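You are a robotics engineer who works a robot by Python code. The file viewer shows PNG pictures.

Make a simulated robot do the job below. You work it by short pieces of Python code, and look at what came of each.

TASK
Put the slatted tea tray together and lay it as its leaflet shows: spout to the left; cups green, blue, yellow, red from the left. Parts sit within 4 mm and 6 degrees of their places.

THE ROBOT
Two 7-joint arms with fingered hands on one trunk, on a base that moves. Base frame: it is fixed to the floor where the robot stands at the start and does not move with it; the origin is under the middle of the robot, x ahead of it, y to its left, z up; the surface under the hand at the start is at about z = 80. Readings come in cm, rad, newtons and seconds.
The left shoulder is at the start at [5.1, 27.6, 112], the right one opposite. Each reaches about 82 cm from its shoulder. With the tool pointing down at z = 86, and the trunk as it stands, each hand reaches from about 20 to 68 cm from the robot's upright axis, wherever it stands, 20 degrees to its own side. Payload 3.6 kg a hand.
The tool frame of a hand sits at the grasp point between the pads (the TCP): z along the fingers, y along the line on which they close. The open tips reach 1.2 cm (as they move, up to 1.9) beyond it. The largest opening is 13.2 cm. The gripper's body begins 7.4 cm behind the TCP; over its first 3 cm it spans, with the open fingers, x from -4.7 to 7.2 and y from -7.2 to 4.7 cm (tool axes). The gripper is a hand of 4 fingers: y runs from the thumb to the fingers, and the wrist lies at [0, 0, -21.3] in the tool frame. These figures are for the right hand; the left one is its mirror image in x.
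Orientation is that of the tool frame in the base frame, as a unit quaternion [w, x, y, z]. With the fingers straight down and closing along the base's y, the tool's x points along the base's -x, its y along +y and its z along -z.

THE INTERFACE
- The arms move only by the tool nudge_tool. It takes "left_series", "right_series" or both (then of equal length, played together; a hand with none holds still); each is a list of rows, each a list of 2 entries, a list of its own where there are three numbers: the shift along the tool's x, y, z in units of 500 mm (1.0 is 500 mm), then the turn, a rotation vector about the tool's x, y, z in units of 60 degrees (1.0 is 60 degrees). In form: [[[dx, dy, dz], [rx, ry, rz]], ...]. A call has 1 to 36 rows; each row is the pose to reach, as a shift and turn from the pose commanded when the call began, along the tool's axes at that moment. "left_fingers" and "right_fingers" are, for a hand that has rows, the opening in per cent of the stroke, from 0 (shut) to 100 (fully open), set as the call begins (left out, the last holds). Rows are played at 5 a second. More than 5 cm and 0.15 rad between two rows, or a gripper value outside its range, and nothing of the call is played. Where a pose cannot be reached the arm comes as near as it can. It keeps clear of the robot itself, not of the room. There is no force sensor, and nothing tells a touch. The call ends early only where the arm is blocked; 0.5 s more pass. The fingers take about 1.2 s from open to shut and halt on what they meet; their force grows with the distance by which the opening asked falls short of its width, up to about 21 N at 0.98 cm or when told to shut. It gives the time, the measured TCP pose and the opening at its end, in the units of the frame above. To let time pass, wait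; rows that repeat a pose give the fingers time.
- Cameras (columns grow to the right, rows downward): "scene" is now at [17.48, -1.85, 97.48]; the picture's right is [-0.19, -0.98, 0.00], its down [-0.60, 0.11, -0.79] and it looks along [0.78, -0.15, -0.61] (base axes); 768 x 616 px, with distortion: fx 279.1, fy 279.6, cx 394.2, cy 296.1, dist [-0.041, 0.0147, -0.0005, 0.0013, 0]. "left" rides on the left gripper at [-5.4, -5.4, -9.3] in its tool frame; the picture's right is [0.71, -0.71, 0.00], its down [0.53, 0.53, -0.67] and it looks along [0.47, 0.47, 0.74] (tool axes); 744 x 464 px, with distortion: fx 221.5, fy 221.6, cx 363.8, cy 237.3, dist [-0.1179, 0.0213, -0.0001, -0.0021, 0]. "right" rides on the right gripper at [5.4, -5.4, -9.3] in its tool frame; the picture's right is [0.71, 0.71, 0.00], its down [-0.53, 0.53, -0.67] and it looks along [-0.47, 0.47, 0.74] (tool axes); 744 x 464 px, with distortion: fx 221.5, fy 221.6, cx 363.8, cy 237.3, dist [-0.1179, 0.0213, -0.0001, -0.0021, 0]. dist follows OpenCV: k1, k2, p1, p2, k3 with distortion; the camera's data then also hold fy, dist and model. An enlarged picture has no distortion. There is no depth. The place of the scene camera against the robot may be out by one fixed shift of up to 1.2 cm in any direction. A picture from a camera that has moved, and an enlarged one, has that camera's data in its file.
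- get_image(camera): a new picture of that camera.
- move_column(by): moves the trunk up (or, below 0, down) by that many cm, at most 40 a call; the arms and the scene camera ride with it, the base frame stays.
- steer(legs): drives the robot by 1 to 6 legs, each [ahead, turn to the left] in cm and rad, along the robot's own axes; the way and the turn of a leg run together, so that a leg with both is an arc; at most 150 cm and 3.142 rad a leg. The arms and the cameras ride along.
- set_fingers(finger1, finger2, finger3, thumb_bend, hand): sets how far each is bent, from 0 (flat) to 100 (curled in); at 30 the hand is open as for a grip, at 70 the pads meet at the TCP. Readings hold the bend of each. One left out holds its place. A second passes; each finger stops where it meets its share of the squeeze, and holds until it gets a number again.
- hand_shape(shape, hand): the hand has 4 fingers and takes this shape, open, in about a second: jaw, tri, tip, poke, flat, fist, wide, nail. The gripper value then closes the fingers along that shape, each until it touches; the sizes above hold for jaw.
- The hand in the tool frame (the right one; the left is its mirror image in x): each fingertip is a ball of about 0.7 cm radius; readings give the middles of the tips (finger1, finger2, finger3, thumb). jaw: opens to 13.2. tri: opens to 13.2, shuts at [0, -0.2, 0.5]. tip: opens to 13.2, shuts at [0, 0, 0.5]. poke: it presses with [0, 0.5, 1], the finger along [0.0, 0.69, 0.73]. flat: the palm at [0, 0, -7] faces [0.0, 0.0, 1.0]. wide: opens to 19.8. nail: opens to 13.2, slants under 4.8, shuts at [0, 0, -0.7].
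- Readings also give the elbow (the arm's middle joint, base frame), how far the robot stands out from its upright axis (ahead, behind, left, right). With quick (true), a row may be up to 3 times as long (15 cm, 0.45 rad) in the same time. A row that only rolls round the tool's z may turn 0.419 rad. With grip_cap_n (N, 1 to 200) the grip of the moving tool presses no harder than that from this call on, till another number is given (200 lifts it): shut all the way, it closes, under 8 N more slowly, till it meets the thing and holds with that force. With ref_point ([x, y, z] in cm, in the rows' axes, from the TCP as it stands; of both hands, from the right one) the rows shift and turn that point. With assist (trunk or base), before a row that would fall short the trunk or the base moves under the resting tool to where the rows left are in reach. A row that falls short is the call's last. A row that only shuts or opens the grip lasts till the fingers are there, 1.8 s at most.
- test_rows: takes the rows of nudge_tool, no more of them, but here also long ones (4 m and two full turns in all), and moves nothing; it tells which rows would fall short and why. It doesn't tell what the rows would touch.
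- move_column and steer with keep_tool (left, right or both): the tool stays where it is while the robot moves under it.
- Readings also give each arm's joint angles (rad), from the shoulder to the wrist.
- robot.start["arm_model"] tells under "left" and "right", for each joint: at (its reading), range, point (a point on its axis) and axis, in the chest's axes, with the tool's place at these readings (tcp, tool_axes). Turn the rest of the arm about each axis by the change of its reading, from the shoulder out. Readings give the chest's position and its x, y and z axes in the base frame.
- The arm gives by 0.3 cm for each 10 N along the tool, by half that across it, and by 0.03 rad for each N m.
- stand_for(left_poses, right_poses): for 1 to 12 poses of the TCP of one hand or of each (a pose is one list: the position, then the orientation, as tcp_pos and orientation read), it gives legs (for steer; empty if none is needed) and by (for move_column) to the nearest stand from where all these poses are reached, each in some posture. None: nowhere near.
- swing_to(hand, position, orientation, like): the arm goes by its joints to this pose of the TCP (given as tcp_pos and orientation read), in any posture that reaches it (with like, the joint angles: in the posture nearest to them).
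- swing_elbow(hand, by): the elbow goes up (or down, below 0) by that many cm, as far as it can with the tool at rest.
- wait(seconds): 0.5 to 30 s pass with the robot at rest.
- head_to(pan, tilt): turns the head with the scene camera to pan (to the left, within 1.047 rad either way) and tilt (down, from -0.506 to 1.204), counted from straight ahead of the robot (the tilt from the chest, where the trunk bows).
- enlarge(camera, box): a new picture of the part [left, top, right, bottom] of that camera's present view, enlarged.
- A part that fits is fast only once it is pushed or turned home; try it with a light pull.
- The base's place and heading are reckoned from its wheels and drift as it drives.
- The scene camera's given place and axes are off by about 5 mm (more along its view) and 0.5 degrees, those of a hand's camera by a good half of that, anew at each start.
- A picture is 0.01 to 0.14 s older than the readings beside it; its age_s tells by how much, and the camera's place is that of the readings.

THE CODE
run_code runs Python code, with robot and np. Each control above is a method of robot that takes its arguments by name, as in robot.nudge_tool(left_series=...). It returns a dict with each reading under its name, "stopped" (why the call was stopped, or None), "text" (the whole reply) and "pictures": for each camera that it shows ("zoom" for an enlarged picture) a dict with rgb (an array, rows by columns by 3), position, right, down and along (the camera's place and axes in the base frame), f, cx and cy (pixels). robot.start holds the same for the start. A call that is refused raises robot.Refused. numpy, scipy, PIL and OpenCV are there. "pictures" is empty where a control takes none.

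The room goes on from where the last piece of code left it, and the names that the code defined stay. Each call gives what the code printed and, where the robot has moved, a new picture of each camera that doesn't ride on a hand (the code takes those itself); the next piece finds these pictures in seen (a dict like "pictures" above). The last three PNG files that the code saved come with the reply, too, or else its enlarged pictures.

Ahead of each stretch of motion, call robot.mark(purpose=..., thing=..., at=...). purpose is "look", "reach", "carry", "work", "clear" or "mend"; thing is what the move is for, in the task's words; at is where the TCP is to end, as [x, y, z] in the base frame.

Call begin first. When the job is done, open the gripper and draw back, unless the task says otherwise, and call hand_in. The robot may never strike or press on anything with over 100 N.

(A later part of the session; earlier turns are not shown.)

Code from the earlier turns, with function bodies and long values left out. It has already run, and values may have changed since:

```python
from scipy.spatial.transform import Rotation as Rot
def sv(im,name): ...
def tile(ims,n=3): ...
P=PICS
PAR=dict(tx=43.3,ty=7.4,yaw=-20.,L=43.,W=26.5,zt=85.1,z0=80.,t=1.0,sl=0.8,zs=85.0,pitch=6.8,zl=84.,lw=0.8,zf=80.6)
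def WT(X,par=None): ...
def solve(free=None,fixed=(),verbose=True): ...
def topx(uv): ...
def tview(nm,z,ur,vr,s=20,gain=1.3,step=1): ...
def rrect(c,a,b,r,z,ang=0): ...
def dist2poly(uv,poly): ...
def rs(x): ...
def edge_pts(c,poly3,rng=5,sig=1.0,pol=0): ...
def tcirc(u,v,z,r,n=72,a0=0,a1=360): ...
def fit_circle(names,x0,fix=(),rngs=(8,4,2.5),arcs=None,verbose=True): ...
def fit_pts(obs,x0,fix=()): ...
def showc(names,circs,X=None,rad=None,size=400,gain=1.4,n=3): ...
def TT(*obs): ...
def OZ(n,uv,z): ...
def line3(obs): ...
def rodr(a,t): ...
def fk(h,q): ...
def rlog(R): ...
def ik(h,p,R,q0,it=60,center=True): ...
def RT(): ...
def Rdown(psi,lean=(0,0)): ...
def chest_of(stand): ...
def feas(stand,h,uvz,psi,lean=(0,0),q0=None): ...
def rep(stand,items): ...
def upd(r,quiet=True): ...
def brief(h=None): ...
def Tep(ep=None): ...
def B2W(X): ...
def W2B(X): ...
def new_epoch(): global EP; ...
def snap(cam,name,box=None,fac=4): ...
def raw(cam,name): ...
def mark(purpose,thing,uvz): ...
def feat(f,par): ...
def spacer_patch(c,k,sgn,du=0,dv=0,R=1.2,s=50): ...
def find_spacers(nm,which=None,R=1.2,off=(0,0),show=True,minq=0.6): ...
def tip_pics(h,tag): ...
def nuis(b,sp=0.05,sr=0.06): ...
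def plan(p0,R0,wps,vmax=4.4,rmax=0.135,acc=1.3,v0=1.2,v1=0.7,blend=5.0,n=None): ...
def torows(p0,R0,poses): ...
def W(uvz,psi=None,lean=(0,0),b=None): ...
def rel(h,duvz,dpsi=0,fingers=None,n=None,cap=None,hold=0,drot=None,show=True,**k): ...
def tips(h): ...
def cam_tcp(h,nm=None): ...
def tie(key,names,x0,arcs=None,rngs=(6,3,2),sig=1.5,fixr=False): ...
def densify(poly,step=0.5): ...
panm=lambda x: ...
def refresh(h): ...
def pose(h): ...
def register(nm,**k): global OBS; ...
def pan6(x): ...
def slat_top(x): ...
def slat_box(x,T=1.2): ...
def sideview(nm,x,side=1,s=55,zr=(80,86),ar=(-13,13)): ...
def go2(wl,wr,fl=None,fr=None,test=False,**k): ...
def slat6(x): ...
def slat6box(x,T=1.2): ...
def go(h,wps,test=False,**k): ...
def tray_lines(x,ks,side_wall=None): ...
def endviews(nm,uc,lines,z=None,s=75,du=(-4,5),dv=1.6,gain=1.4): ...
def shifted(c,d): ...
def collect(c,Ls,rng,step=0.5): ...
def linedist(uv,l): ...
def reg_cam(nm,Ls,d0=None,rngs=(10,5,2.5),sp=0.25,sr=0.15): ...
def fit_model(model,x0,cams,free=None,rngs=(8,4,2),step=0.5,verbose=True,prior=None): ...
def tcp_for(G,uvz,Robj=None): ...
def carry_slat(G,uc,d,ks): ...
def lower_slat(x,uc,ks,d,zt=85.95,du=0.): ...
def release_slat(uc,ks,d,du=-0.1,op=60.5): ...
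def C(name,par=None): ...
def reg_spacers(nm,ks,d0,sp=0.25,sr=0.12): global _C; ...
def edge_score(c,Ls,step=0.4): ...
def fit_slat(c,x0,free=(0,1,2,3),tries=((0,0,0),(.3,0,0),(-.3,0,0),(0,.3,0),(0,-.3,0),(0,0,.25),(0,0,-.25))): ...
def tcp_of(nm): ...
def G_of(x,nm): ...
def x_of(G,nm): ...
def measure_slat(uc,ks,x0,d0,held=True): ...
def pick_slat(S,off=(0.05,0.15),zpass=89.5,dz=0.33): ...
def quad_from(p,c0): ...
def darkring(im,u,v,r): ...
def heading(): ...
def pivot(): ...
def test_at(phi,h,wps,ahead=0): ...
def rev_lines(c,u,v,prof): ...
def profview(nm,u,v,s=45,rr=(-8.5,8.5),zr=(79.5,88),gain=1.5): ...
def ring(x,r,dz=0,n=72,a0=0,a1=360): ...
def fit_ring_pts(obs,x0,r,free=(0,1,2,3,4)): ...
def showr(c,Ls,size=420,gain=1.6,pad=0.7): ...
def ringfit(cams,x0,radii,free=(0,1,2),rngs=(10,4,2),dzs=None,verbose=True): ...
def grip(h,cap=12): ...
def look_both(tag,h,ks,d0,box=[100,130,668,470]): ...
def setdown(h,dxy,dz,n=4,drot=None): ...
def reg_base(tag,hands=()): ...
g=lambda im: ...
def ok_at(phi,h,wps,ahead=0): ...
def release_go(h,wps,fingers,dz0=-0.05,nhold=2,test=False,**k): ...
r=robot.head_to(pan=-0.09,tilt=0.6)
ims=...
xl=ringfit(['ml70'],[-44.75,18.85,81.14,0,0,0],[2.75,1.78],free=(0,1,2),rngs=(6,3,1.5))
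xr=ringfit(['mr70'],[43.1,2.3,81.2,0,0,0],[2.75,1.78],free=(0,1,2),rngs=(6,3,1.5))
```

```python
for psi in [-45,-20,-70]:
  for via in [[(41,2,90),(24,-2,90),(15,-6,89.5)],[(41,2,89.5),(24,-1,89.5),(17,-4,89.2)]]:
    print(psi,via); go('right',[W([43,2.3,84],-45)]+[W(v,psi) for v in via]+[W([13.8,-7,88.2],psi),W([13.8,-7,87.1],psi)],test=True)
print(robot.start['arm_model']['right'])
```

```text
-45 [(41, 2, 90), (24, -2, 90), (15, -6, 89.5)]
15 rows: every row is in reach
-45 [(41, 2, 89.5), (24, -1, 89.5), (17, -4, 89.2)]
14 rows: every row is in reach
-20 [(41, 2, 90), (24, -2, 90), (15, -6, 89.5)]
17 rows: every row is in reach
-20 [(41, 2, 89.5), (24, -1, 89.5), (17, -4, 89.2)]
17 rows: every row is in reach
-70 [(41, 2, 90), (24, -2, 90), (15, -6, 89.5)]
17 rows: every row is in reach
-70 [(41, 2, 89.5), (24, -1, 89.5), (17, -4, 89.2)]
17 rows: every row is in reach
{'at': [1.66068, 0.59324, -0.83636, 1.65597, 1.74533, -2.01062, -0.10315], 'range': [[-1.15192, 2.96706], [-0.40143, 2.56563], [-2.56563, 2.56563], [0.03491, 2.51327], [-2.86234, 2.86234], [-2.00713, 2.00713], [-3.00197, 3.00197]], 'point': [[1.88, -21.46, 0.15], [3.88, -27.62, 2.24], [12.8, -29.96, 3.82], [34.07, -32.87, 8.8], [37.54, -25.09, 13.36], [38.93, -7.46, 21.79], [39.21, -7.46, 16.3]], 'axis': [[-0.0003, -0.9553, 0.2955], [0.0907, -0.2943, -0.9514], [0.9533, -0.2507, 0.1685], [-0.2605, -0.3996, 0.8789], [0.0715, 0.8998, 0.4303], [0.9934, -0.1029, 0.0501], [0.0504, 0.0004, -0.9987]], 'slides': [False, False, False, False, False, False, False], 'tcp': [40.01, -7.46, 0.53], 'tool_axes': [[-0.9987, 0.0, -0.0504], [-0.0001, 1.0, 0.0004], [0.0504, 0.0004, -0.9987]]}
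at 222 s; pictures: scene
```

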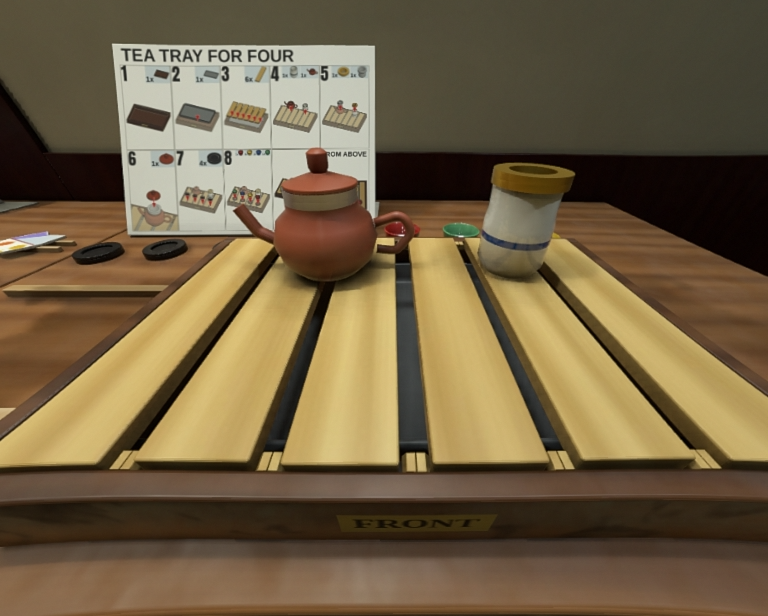

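```python
mark('reach','coasters',[-44.7,18.85,81.45])
go2([W([-44.7,17.5,91],-45),W([-44.72,18.85,84.0],-45)],[W([42.6,2.25,91],-45),W([43.05,2.25,84.0],-45)])
snap('left','ml71',[200,40,540,340],4); snap('right','mr71',[200,40,540,340],4)
xl=ringfit(['ml71'],[-44.74,18.85,81.2,0,0,0],[2.75,1.78],free=(0,1,2),rngs=(14,6,3,1.5))
xr=ringfit(['mr71'],[43.07,2.2,81.3,0,0,0],[2.75,1.78],free=(0,1,2),rngs=(14,6,3,1.5))
sv(tile([showr(C('ml71'),[ring(xl,2.75),ring(xl,1.78)],700,pad=0.9),showr(C('mr71'),[ring(xr,2.75),ring(xr,1.78)],700,pad=0.9)],2),'a.png')
```

```text
9 rows; miss [-0.25 -0.08 -0.04] [ 0.1   0.15 -0.09]
t 224.8 base [10.22, 19.31, -0.271] chest z 110.04
  left uvz [-44.97  18.77  83.96] psi -44.96 lean [0.19 0.06] w 7.61 elbow [-49.  -9. 110.] q [1.326, 0.988, -1.33, 1.058, -1.51, 1.403, -2.114]
  right uvz [43.15  2.4  83.91] psi -45.05 lean [ 0.12 -0.1 ] w 7.48 elbow [ 57. -21. 116.] q [0.698, 1.754, -0.946, 2.093, 1.599, -1.194, -0.126]
[-44.91  18.94  81.12   0.     0.     0.  ] inl 66/88
[43.12  2.17 81.13  0.    0.    0.  ] inl 81/88
at 225 s; pictures: scene, a.png
```

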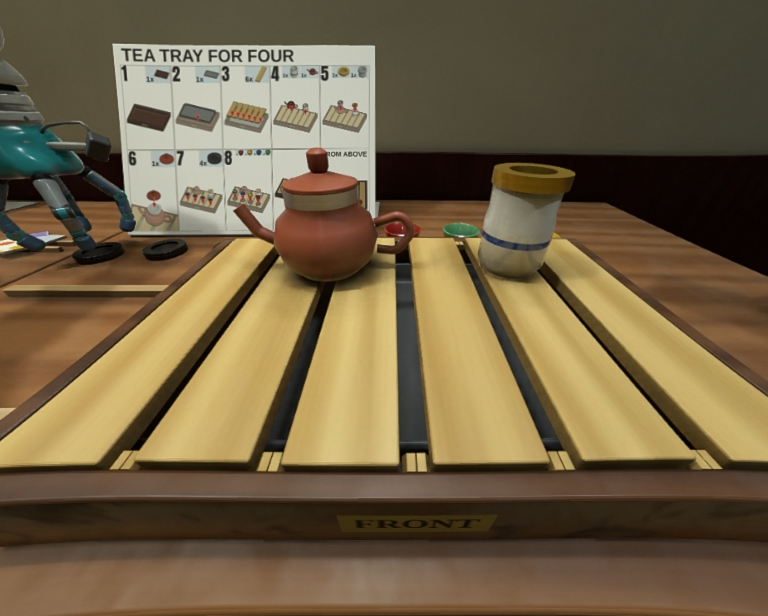

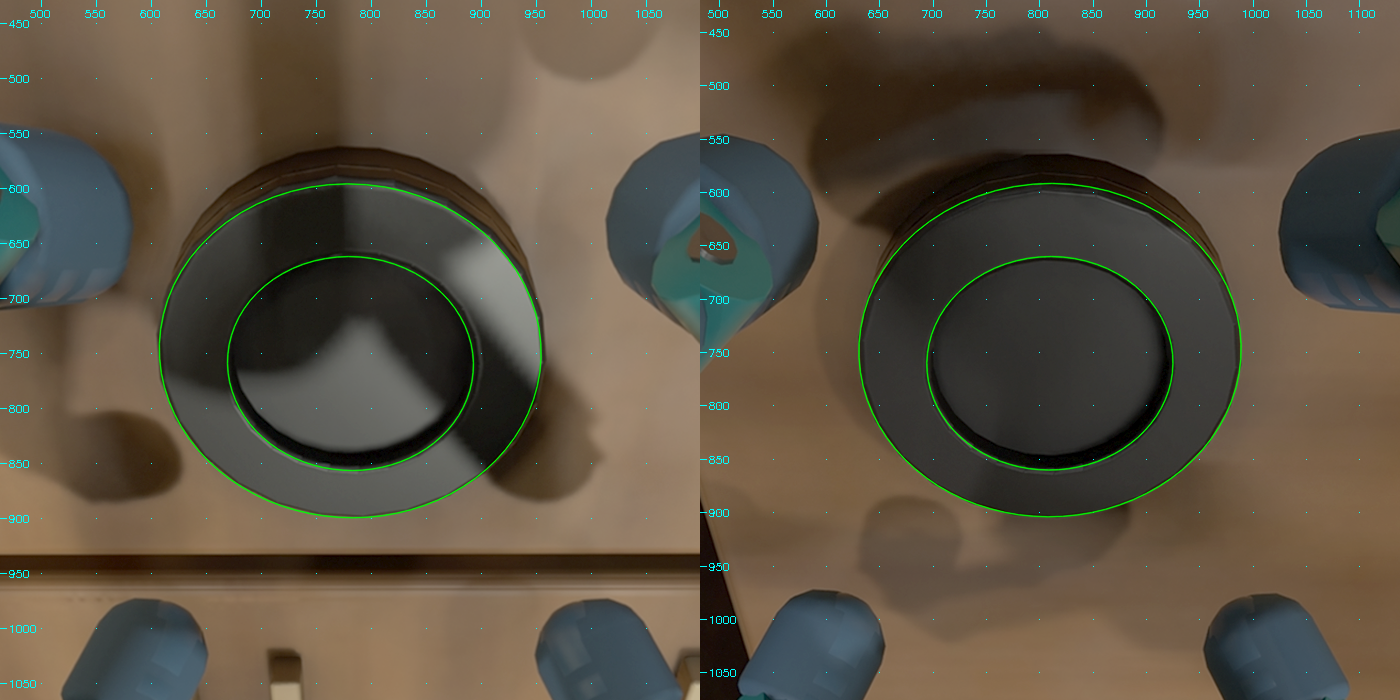

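```python
def down_rows(h,dxy,dz,n=4,drot=None):
    p0,R0=pose(h); R1=R0 if drot is None else Rot.from_rotvec(RT()@np.radians(drot)).as_matrix()@R0
    fz={3:[0.3,0.75,1],4:[0.2,0.55,0.85,1],5:[0.1,0.35,0.65,0.88,1]}[n]; fx=[0.8]+[1]*(n-1)
    poses=[(p0+RT()@np.r_[a*np.array(dxy),b*dz],R1) for a,b in zip(fx,fz)]
    return torows(p0,R0,poses),poses[-1][0]
def setdown2(dl,dr,n=4):
    a,pa=down_rows('left',dl[:2],dl[2],n); b,pb=down_rows('right',dr[:2],dr[2],n)
    upd(robot.nudge_tool(left_series=a,right_series=b)); print('miss',np.round(RT().T@(pose('left')[0]-pa),2),np.round(RT().T@(pose('right')[0]-pb),2)); brief()
pl=WT(pose('left')[0]); pr=WT(pose('right')[0])
setdown2(np.array([-44.97,18.94,81.45])-pl,np.array([43.12,2.27,81.45])-pr)
tips('left'); tips('right')
snap('left','ml72',[170,40,570,380],3); snap('right','mr72',[170,40,570,380],3); snap('scene','m72z',[20,200,160,290],6)
sv(tile([g(P['ml72']['rgb'])[::2,::2],g(P['mr72']['rgb'])[::2,::2]],2),'a.png'); sv(g(P['m72z']['rgb']),'b.png')
```

```text
miss [0.09 0.03 0.17] [-0.12 -0.08  0.18]
t 226.0 base [10.22, 19.31, -0.271] chest z 110.04
  left uvz [-44.88  18.97  81.62] psi -44.90 lean [0.21 0.06] w 7.61 elbow [-48.  -9. 109.] q [1.295, 0.953, -1.337, 1.019, -1.522, 1.367, -2.126]
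  right uvz [43.    2.19 81.63] psi -45.01 lean [ 0.06 -0.07] w 7.48 elbow [ 57. -20. 115.] q [0.665, 1.716, -0.97, 2.082, 1.539, -1.157, -0.105]
  tips [[-4.41, -0.03, 0.55], [-0.02, 4.49, 0.45], [4.49, 0.01, 0.53], [-0.01, -4.47, 0.47]] bend [47.0, 47.0, 47.0, 47.0]
  tips [[4.3, -0.01, 0.49], [-0.05, 4.43, 0.49], [-4.33, -0.01, 0.52], [0.02, -4.38, 0.46]] bend [47.0, 47.0, 47.0, 47.0]
at 226 s; pictures: scene, a.png, b.png
```

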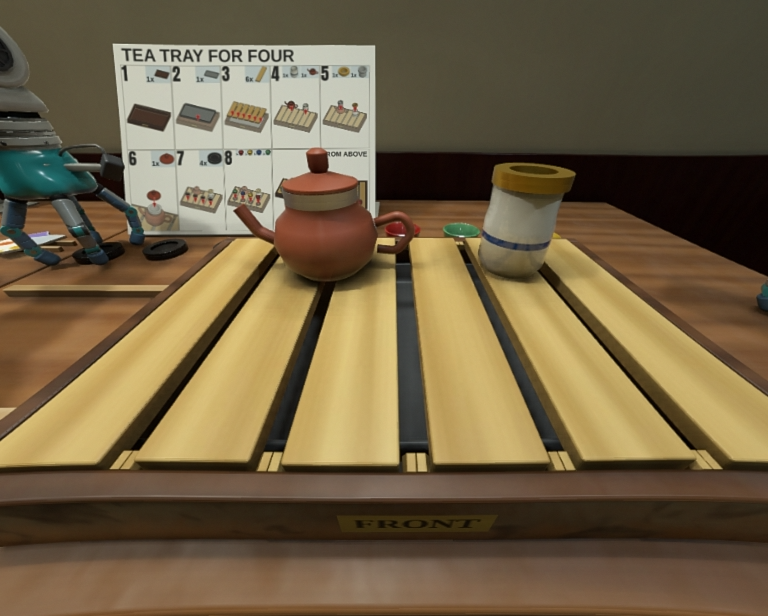

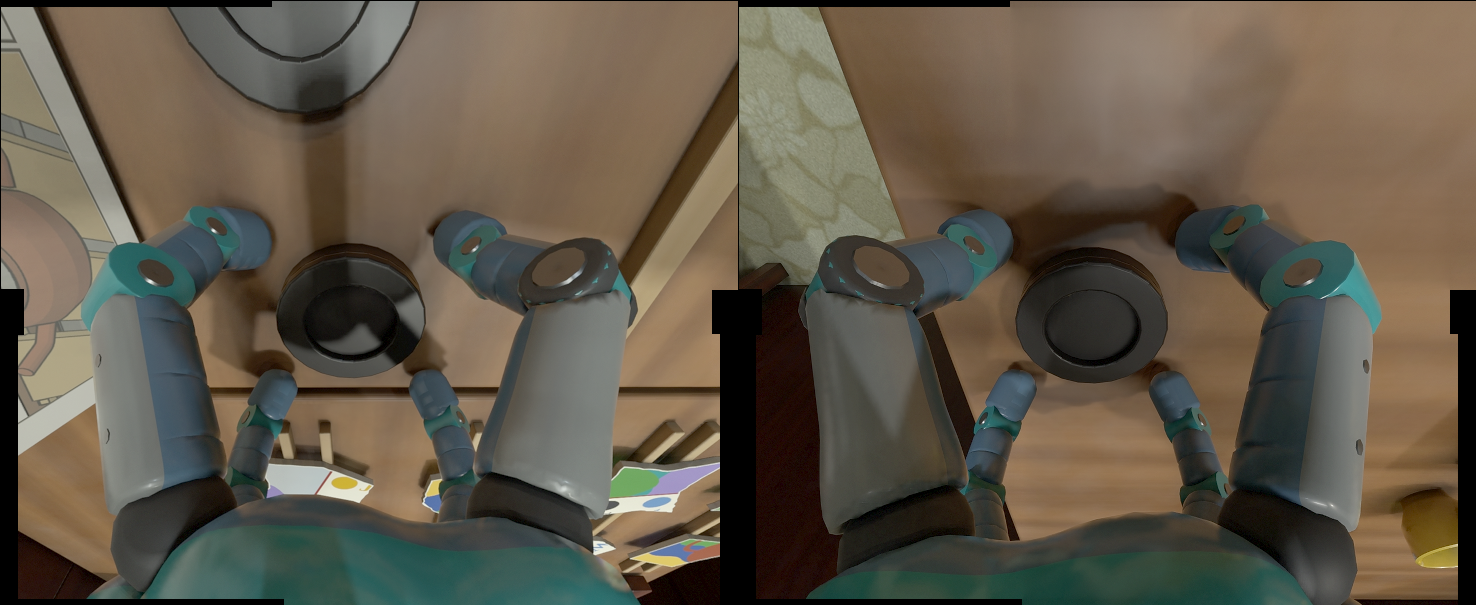

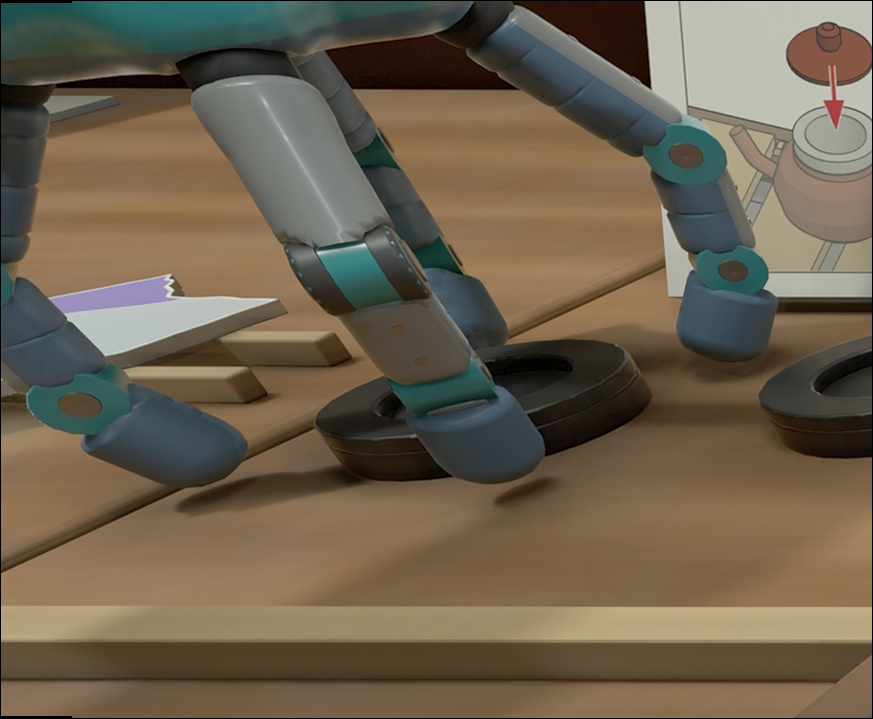

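```python
def nudge2(dl,dr,n=1,**kw):
    out={}
    for h,d in (('left',dl),('right',dr)):
        p0,R0=pose(h); out[h+'_series']=torows(p0,R0,[(p0+RT()@np.array(d,float)*(i+1)/n,R0) for i in range(n)])
    upd(robot.nudge_tool(**out,**kw)); brief()
nudge2([-0.06,0,-0.3],[0.1,0.06,-0.3])
snap('scene','m73z',[20,200,160,290],6)
nudge2([0,0,0],[0,0,0],left_fingers=36,right_fingers=24.3,grip_cap_n=12)
tips('left'); tips('right')
snap('left','ml73',[200,60,540,330],4); snap('right','mr73',[200,60,540,330],4); snap('scene','m73y',[20,200,160,290],6)
sv(tile([g(P['ml73']['rgb'])[::2,::2],g(P['mr73']['rgb'])[::2,::2]],2),'a.png'); sv(tile([g(P['m73z']['rgb']),g(P['m73y']['rgb'])],2),'b.png')
```

```text
t 226.7 base [10.22, 19.31, -0.271] chest z 110.04
  left uvz [-45.04  18.94  81.33] psi -44.92 lean [ 0.11 -0.03] w 7.61 elbow [-49.  -9. 109.] q [1.29, 0.953, -1.337, 1.019, -1.524, 1.36, -2.128]
  right uvz [43.14  2.23 81.29] psi -45.03 lean [ 0.05 -0.07] w 7.48 elbow [ 57. -20. 115.] q [0.661, 1.71, -0.972, 2.077, 1.534, -1.154, -0.106]
t 228.0 base [10.22, 19.31, -0.271] chest z 110.05
  left uvz [-45.05  18.91  81.36] psi -44.91 lean [ 0.17 -0.03] w 5.2 elbow [-49.  -9. 109.] q [1.29, 0.953, -1.337, 1.019, -1.524, 1.361, -2.128]
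  right uvz [43.14  2.25 81.42] psi -44.97 lean [-0.01 -0.1 ] w 5.2 elbow [ 57. -20. 115.] q [0.661, 1.712, -0.972, 2.077, 1.534, -1.154, -0.106]
  tips [[-3.31, -0.02, 0.46], [0.05, 3.2, 0.52], [2.98, 0.02, 0.44], [-0.01, -3.15, 0.4]] bend [55.0, 55.0, 56.0, 54.0]
  tips [[3.06, 0.01, 0.43], [0.02, 3.15, 0.38], [-3.07, -0.06, 0.55], [-0.01, -3.09, 0.48]] bend [55.0, 55.0, 55.0, 54.0]
at 228 s; pictures: scene, a.png, b.png
```

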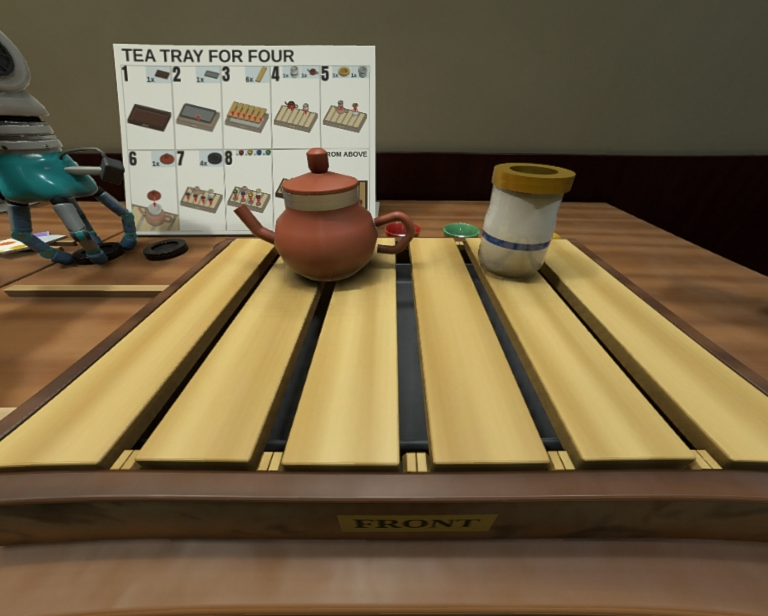

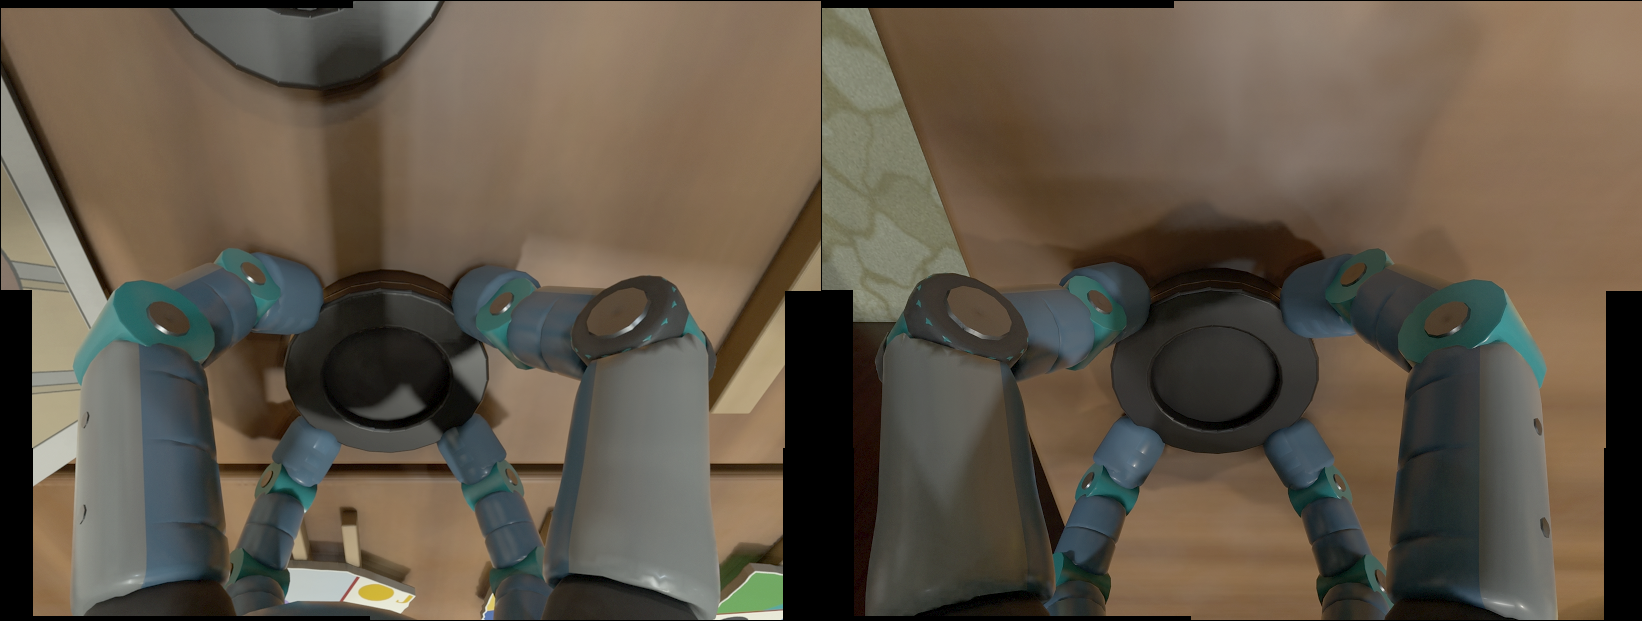

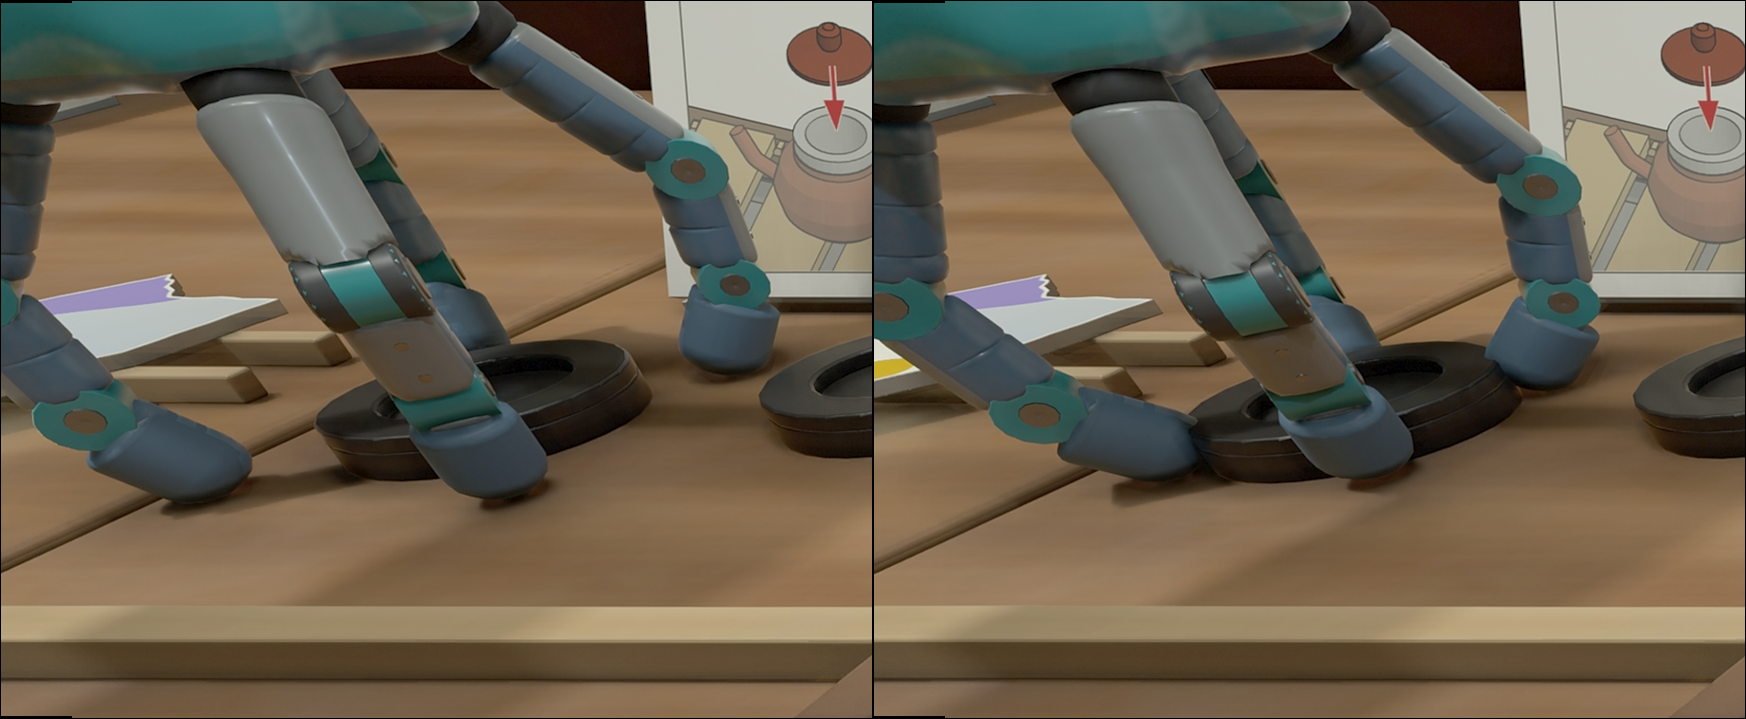

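```python
mark('carry','coasters',[-13.8,-7.03,87.1])
nudge2([0,0,2.2],[0,0,2.2],n=3)
tips('left'); tips('right')
snap('left','ml74',[200,60,540,330],4); snap('right','mr74',[200,60,540,330],4); snap('scene','m74y',[20,190,160,280],6)
for h,n,n0 in (('left','ml74','ml73'),('right','mr74','mr73')):
    p=WT(pose(h)[0]); x=ringfit([n],[p[0],p[1],p[2]-0.25,0,0,0],[2.75,1.78],free=(0,1,2,3,4),rngs=(10,6,3,1.5)); print(h,np.round(x[:3]-p,2))
sv(tile([g(P['ml74']['rgb'])[::2,::2],g(P['mr74']['rgb'])[::2,::2]],2),'a.png'); sv(g(P['m74y']['rgb']),'b.png')
```

```text
t 229.2 base [10.22, 19.31, -0.271] chest z 110.04
  left uvz [-45.08  18.98  83.39] psi -44.91 lean [ 0.2  -0.04] w 5.2 elbow [-49.  -9. 110.] q [1.319, 0.972, -1.33, 1.035, -1.515, 1.396, -2.121]
  right uvz [43.25  2.13 83.53] psi -44.97 lean [ 0.1  -0.06] w 5.18 elbow [ 57. -21. 116.] q [0.681, 1.754, -0.946, 2.096, 1.588, -1.18, -0.122]
  tips [[-3.31, -0.02, 0.46], [0.05, 3.2, 0.52], [2.98, -0.06, 0.57], [-0.03, -3.12, 0.53]] bend [55.0, 55.0, 56.0, 54.0]
  tips [[3.22, -0.11, 0.6], [0.02, 3.19, 0.54], [-3.07, -0.06, 0.55], [0.02, -3.18, 0.45]] bend [55.0, 55.0, 55.0, 54.0]
[-45.05  18.86  83.23   0.28   0.24   0.  ] inl 65/75
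left [ 0.03 -0.12 -0.16]
[43.28  1.96 83.22 -0.32 -0.32  0.  ] inl 63/78
right [ 0.04 -0.17 -0.32]
at 229 s; pictures: scene, a.png, b.png
```

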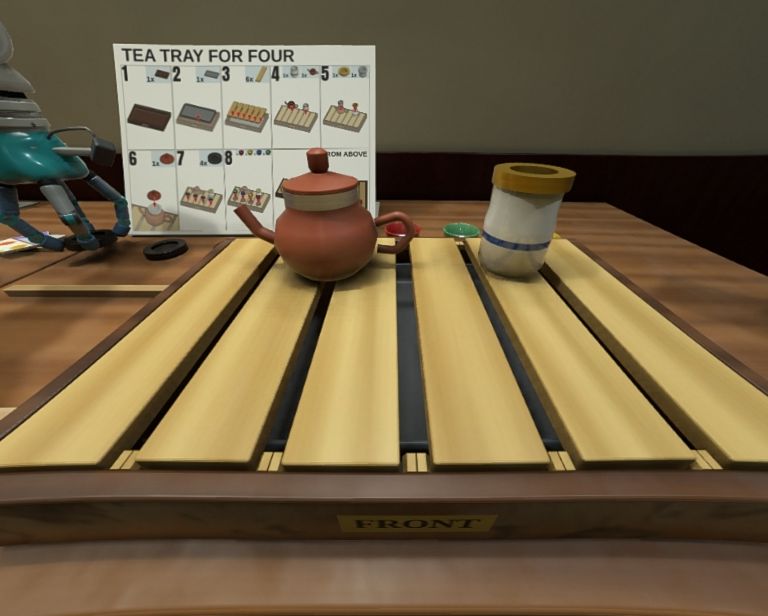

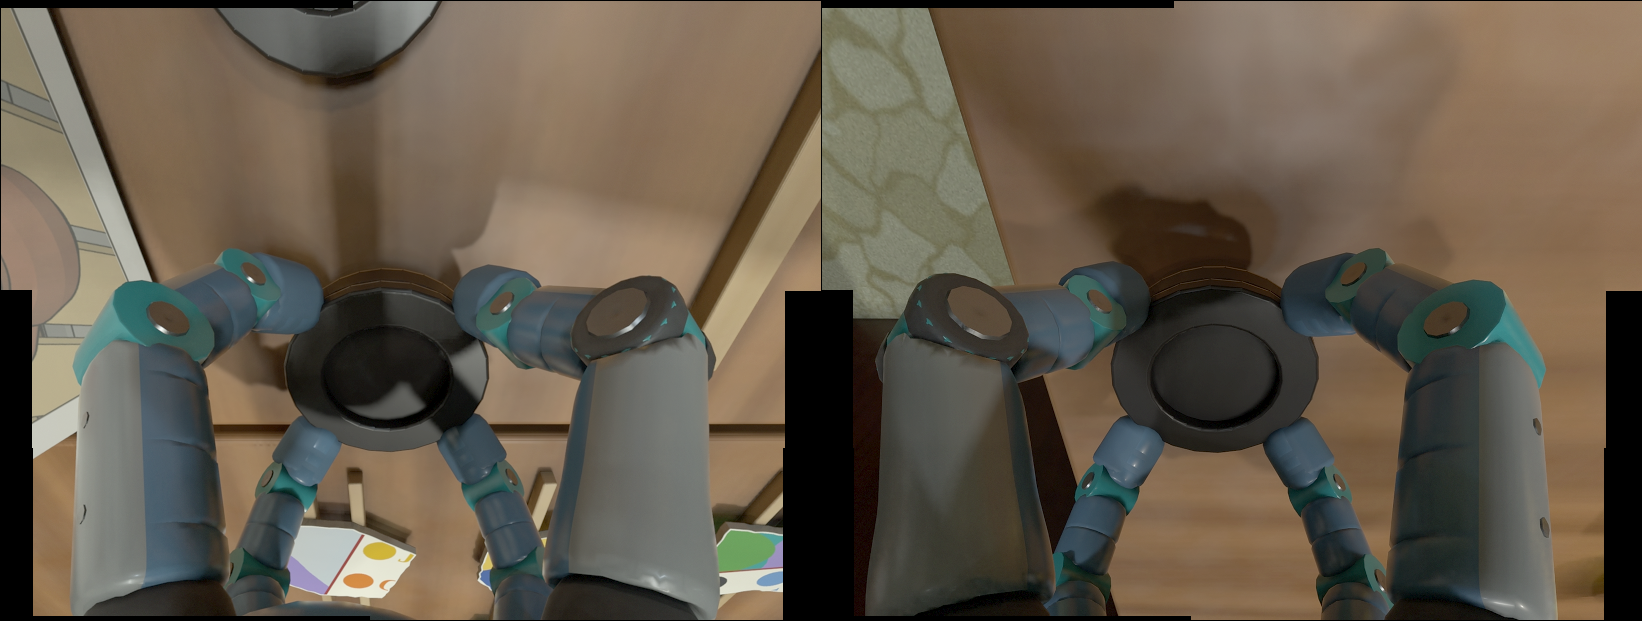

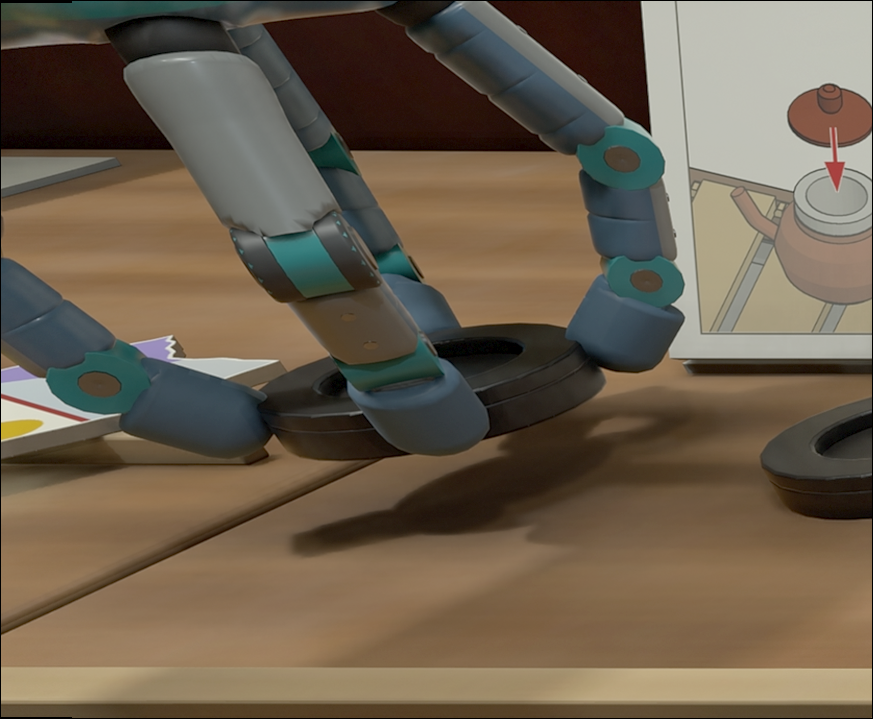

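```python
wl=[W([-42,14.5,89.5],-45),W([-25,-4.5,89.8],-45),W([-14.8,-6.9,89.4],-45,b=2),W([-13.8,-6.95,87.9],-45)]
wr=[W([41,1.5,89.8],-45),W([24,-2.5,90],-45),W([14.8,-6.5,89.5],-45,b=2),W([13.8,-6.9,87.95],-45)]
pl=pose('left'); pr=pose('right'); kw=dict(vmax=3.8,acc=0.9,v0=1.0,v1=0.6)
n=max(len(plan(*pl,wl,**kw)),len(plan(*pr,wr,**kw)))
t=robot.test_rows(left_series=torows(*pl,plan(*pl,wl,n=n,**kw)),right_series=torows(*pr,plan(*pr,wr,n=n,**kw)))['text']; print(t)
if 'short' not in t:
    go2(wl,wr,**kw)
    snap('scene','m75',[0,230,768,500],3); o,i=register('m75',which=[(k,-1) for k in range(-2,3)],minq=0.8); solve(free=['Pm75_%s'%k for k in 'xyzabc'],verbose=False); print(len(o))
    snap('left','ml75',[40,0,700,330],3); snap('right','mr75',[40,0,700,330],3)
    sv(tile([g(P['ml75']['rgb'])[::2,::2],g(P['mr75']['rgb'])[::2,::2]],1),'a.png')
```

```text
every row is in reach
left fingertips at the last pose, as now bent (base frame): [[43.4, 19.0, 87.5], [45.0, 23.3, 87.5], [40.8, 24.8, 87.5], [39.2, 20.7, 87.5]]
right fingertips at the last pose, as now bent (base frame): [[31.3, -0.7, 87.3], [35.5, -2.3, 87.3], [33.8, -6.4, 87.3], [29.7, -4.9, 87.3]]
16 rows; miss [ 0.22 -0.13  0.34] [-0.21  0.08 -0.01]
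t 232.9 base [10.22, 19.31, -0.271] chest z 110.2
  left uvz [-13.58  -7.08  88.24] psi -44.83 lean [-0.19 -0.05] w 5.18 elbow [-42.  -5. 113.] q [1.517, 0.78, -1.37, 2.306, -1.611, 1.452, -0.613]
  right uvz [13.59 -6.82 87.94] psi -45.01 lean [ 0.06 -0.09] w 5.17 elbow [ 42.  -1. 106.] q [1.18, 0.876, -1.075, 2.471, 1.454, -1.712, 1.093]
10
at 233 s; pictures: scene, a.png
```

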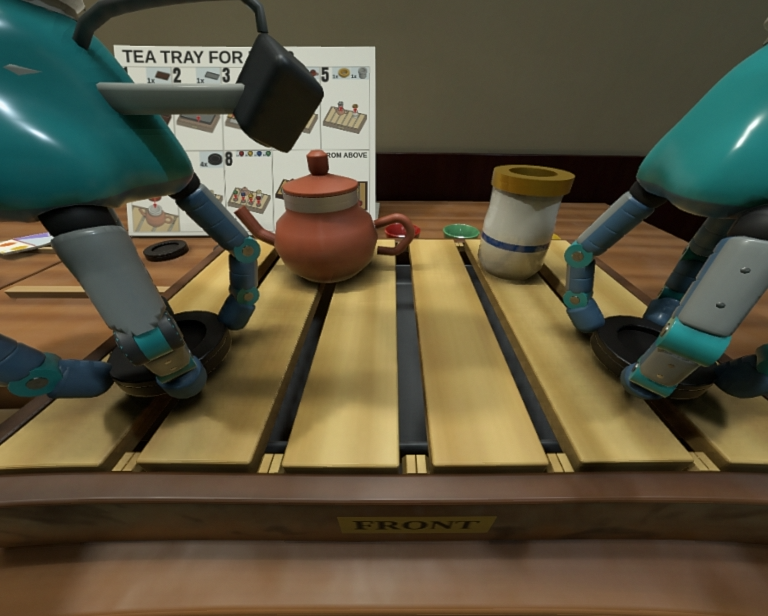

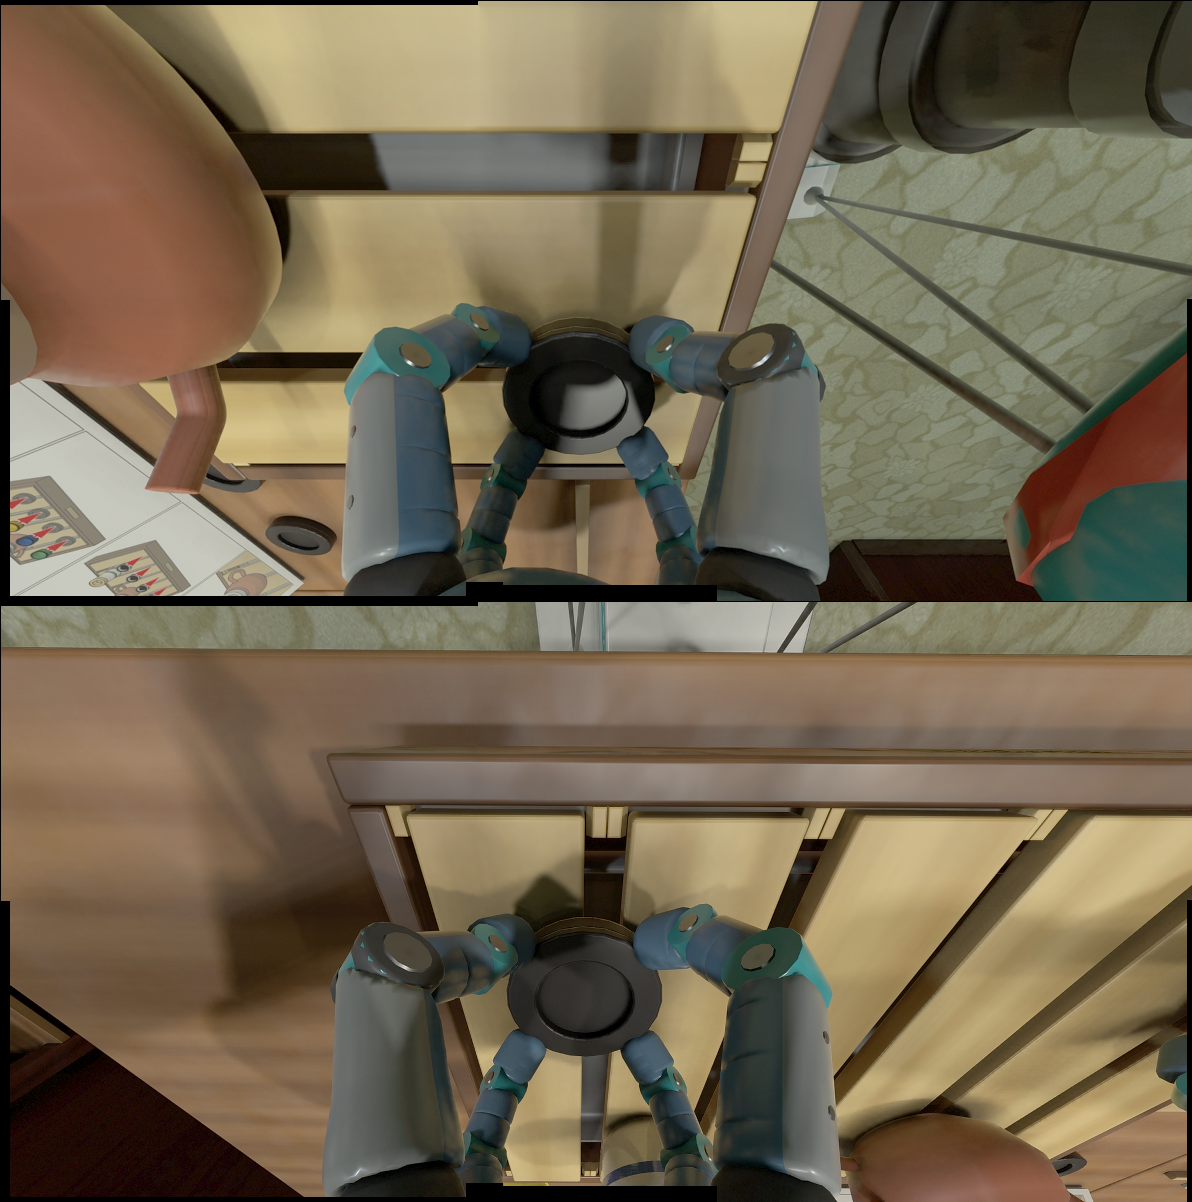

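```python
chl,dl,il=reg_spacers('ml75',[-1],[0,0,0,0,0,0]); chr_,dr,ir=reg_spacers('mr75',[2,1,0],[0,0,0,0,0,0])
cs=C('m75'); out=[]
for h,ch,d in (('left',chl,dl),('right',chr_,dr)):
    p=WT(pose(h)[0]); x0=[p[0]+d[0],p[1]+d[1]-0.13,p[2]+d[2]-0.25,0,0,0]
    xa=ringfit([ch],x0,[2.75,1.78],free=(0,1,2),rngs=(8,4,2,1.5))
    xb=ringfit([ch,cs],xa,[2.75,1.78],free=(0,1,2),rngs=(4,2,1.5))
    out+=[showr(ch,[ring(xa,2.75),ring(xa,1.78)],480,gain=2),showr(cs,[ring(xa,2.75),ring(xa,1.78),ring(xa,2.75,-0.9)],480,gain=2.2),showr(cs,[ring(xb,2.75),ring(xb,1.78)],480,gain=2.2)]
sv(tile(out,3),'a.png'); sv(tile(il+ir,6),'b.png')
```

```text
ml75 camera offset [ 0.07  0.24 -0.07  0.01 -0.    0.  ] marks 2 res 0.1
mr75 camera offset [ 0.19  0.05  0.11  0.01 -0.01 -0.02] marks 2 res 0.6
[-13.61  -6.9   87.66   0.     0.     0.  ] inl 51/63
[-13.59  -6.91  87.67   0.     0.     0.  ] inl 72/96
[13.81 -7.03 87.74  0.    0.    0.  ] inl 80/91
[13.81 -7.01 87.73  0.    0.    0.  ] inl 91/108
at 233 s; pictures: a.png, b.png
```

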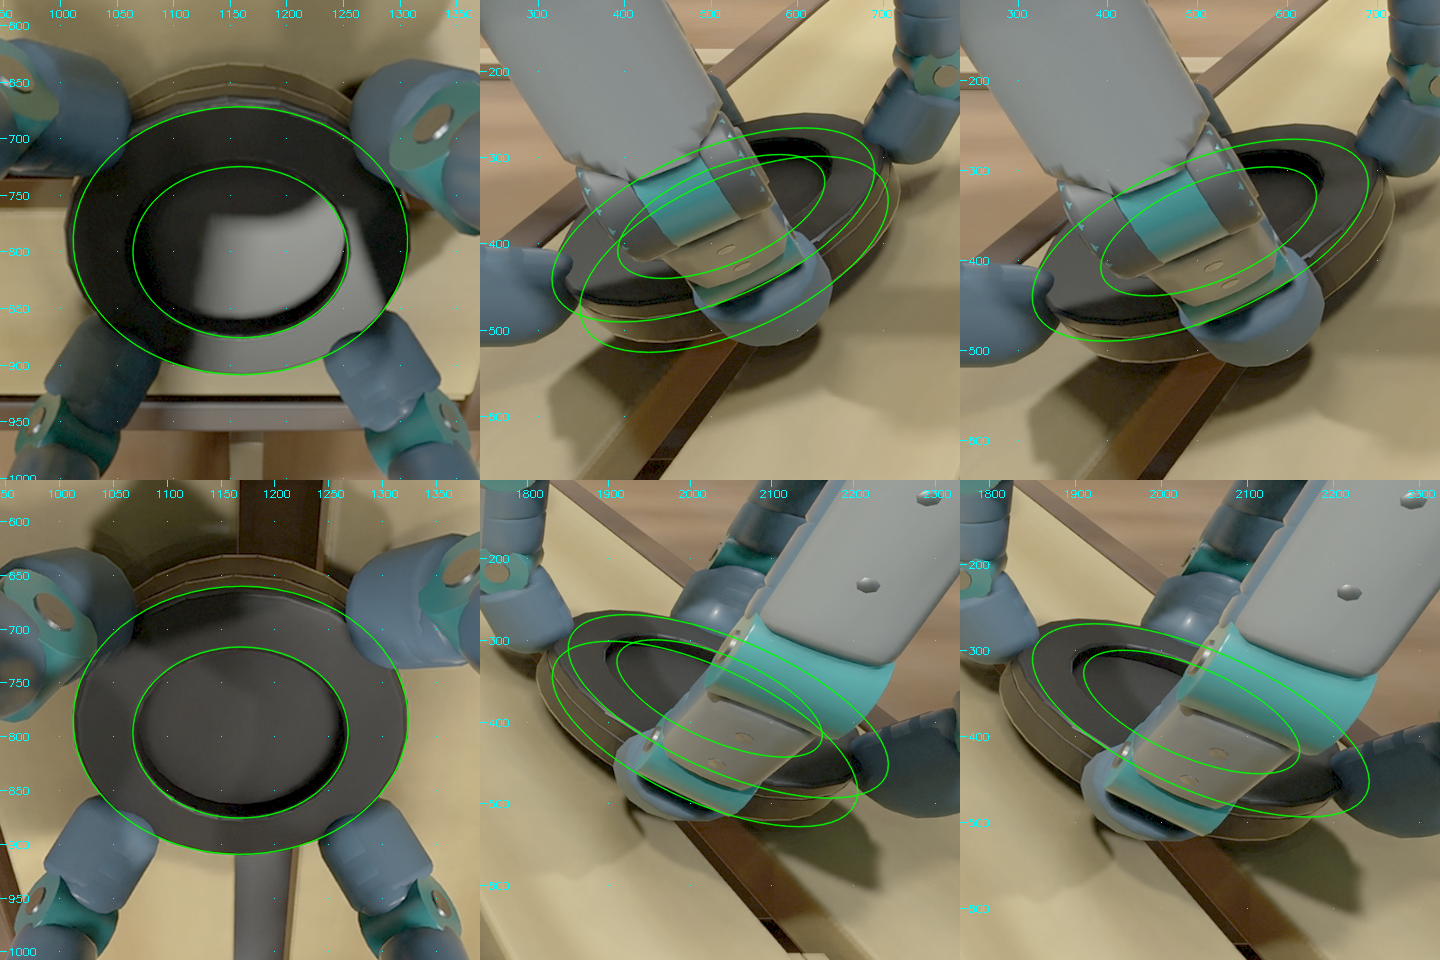

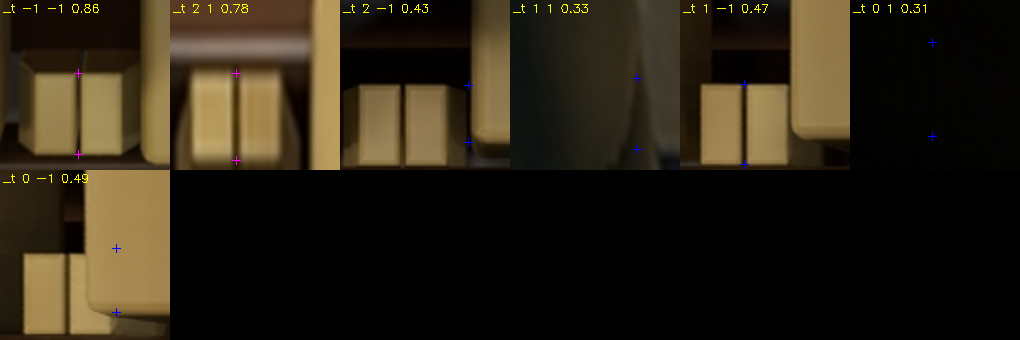

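```python
print({k:round(v,2) for k,v in PAR.items() if k.startswith('Pm75') or k.startswith('Pm70') or k.startswith('Pm68') or not k.startswith('P')})
sv(tile([tview('mr75',85.87,(2,23),(-15,-2),s=38,gain=1.3,step=1),tview('m75',85.87,(2,23),(-15,-2),s=38,gain=1.3,step=1),tview('ml75',85.87,(-23,-2),(-15,-2),s=38,gain=1.3,step=1),tview('m75',85.87,(-23,-2),(-15,-2),s=38,gain=1.3,step=1)],2),'a.png')
```

```text
{'tx': 43.41, 'ty': 7.26, 'yaw': -20.48, 'L': 41.97, 'W': 26.9, 'zt': 85.42, 'z0': 80.35, 't': 1.19, 'sl': 0.78, 'zs': 85.38, 'pitch': 6.6, 'zl': 84.72, 'lw': 0.73, 'zf': 81.08, 'scene_px': -0.0, 'scene_rx': 0.31, 'scene_py': -0.01, 'scene_ry': -0.46, 'scene_pz': -0.11, 'scene_rz': 0.08, 'left_px': 0.13, 'left_rx': 0.07, 'left_py': 0.1, 'left_ry': -0.04, 'left_pz': -0.05, 'left_rz': -0.12, 'right_px': -0.12, 'right_rx': 0.23, 'right_py': -0.01, 'right_ry': -0.02, 'right_pz': 0.19, 'right_rz': 0.29, 'sh_x': 0.11, 'sh_y': 0.31, 'sh_z': 0.25, 'e1_x': -0.22, 'e1_y': 0.47, 'e1_a': 0.45, 'so': -0.03, 'red_x': 62.93, 'red_y': -0.54, 'red_z': 83.69, 'green_x': 59.39, 'green_y': -8.1, 'green_z': 83.71, 'blue_x': 63.28, 'blue_y': 7.05, 'blue_z': 83.63, 'e2_x': -0.23, 'e2_y': 0.42, 'e2_a': 0.29, 'e3_x': -0.41, 'e3_y': 0.51, 'e3_a': 0.27, 'e4_x': -0.17, 'e4_y': 0.48, 'e4_a': 0.47, 'Pm68_x': 0.01, 'Pm68_y': -0.0, 'Pm68_z': 0.0, 'Pm68_a': 0.0, 'Pm68_b': -0.01, 'Pm68_c': -0.01, 'e5_x': -0.34, 'e5_y': 0.43, 'e5_a': 0.27, 'Pm70_x': -0.0, 'Pm70_y': -0.0, 'Pm70_z': -0.01, 'Pm70_a': 0.01, 'Pm70_b': 0.01, 'Pm70_c': -0.0, 'Pm75_x': -0.01, 'Pm75_y': -0.01, 'Pm75_z': -0.01, 'Pm75_a': -0.0, 'Pm75_b': 0.0, 'Pm75_c': 0.01}
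at 233 s; pictures: a.png
```

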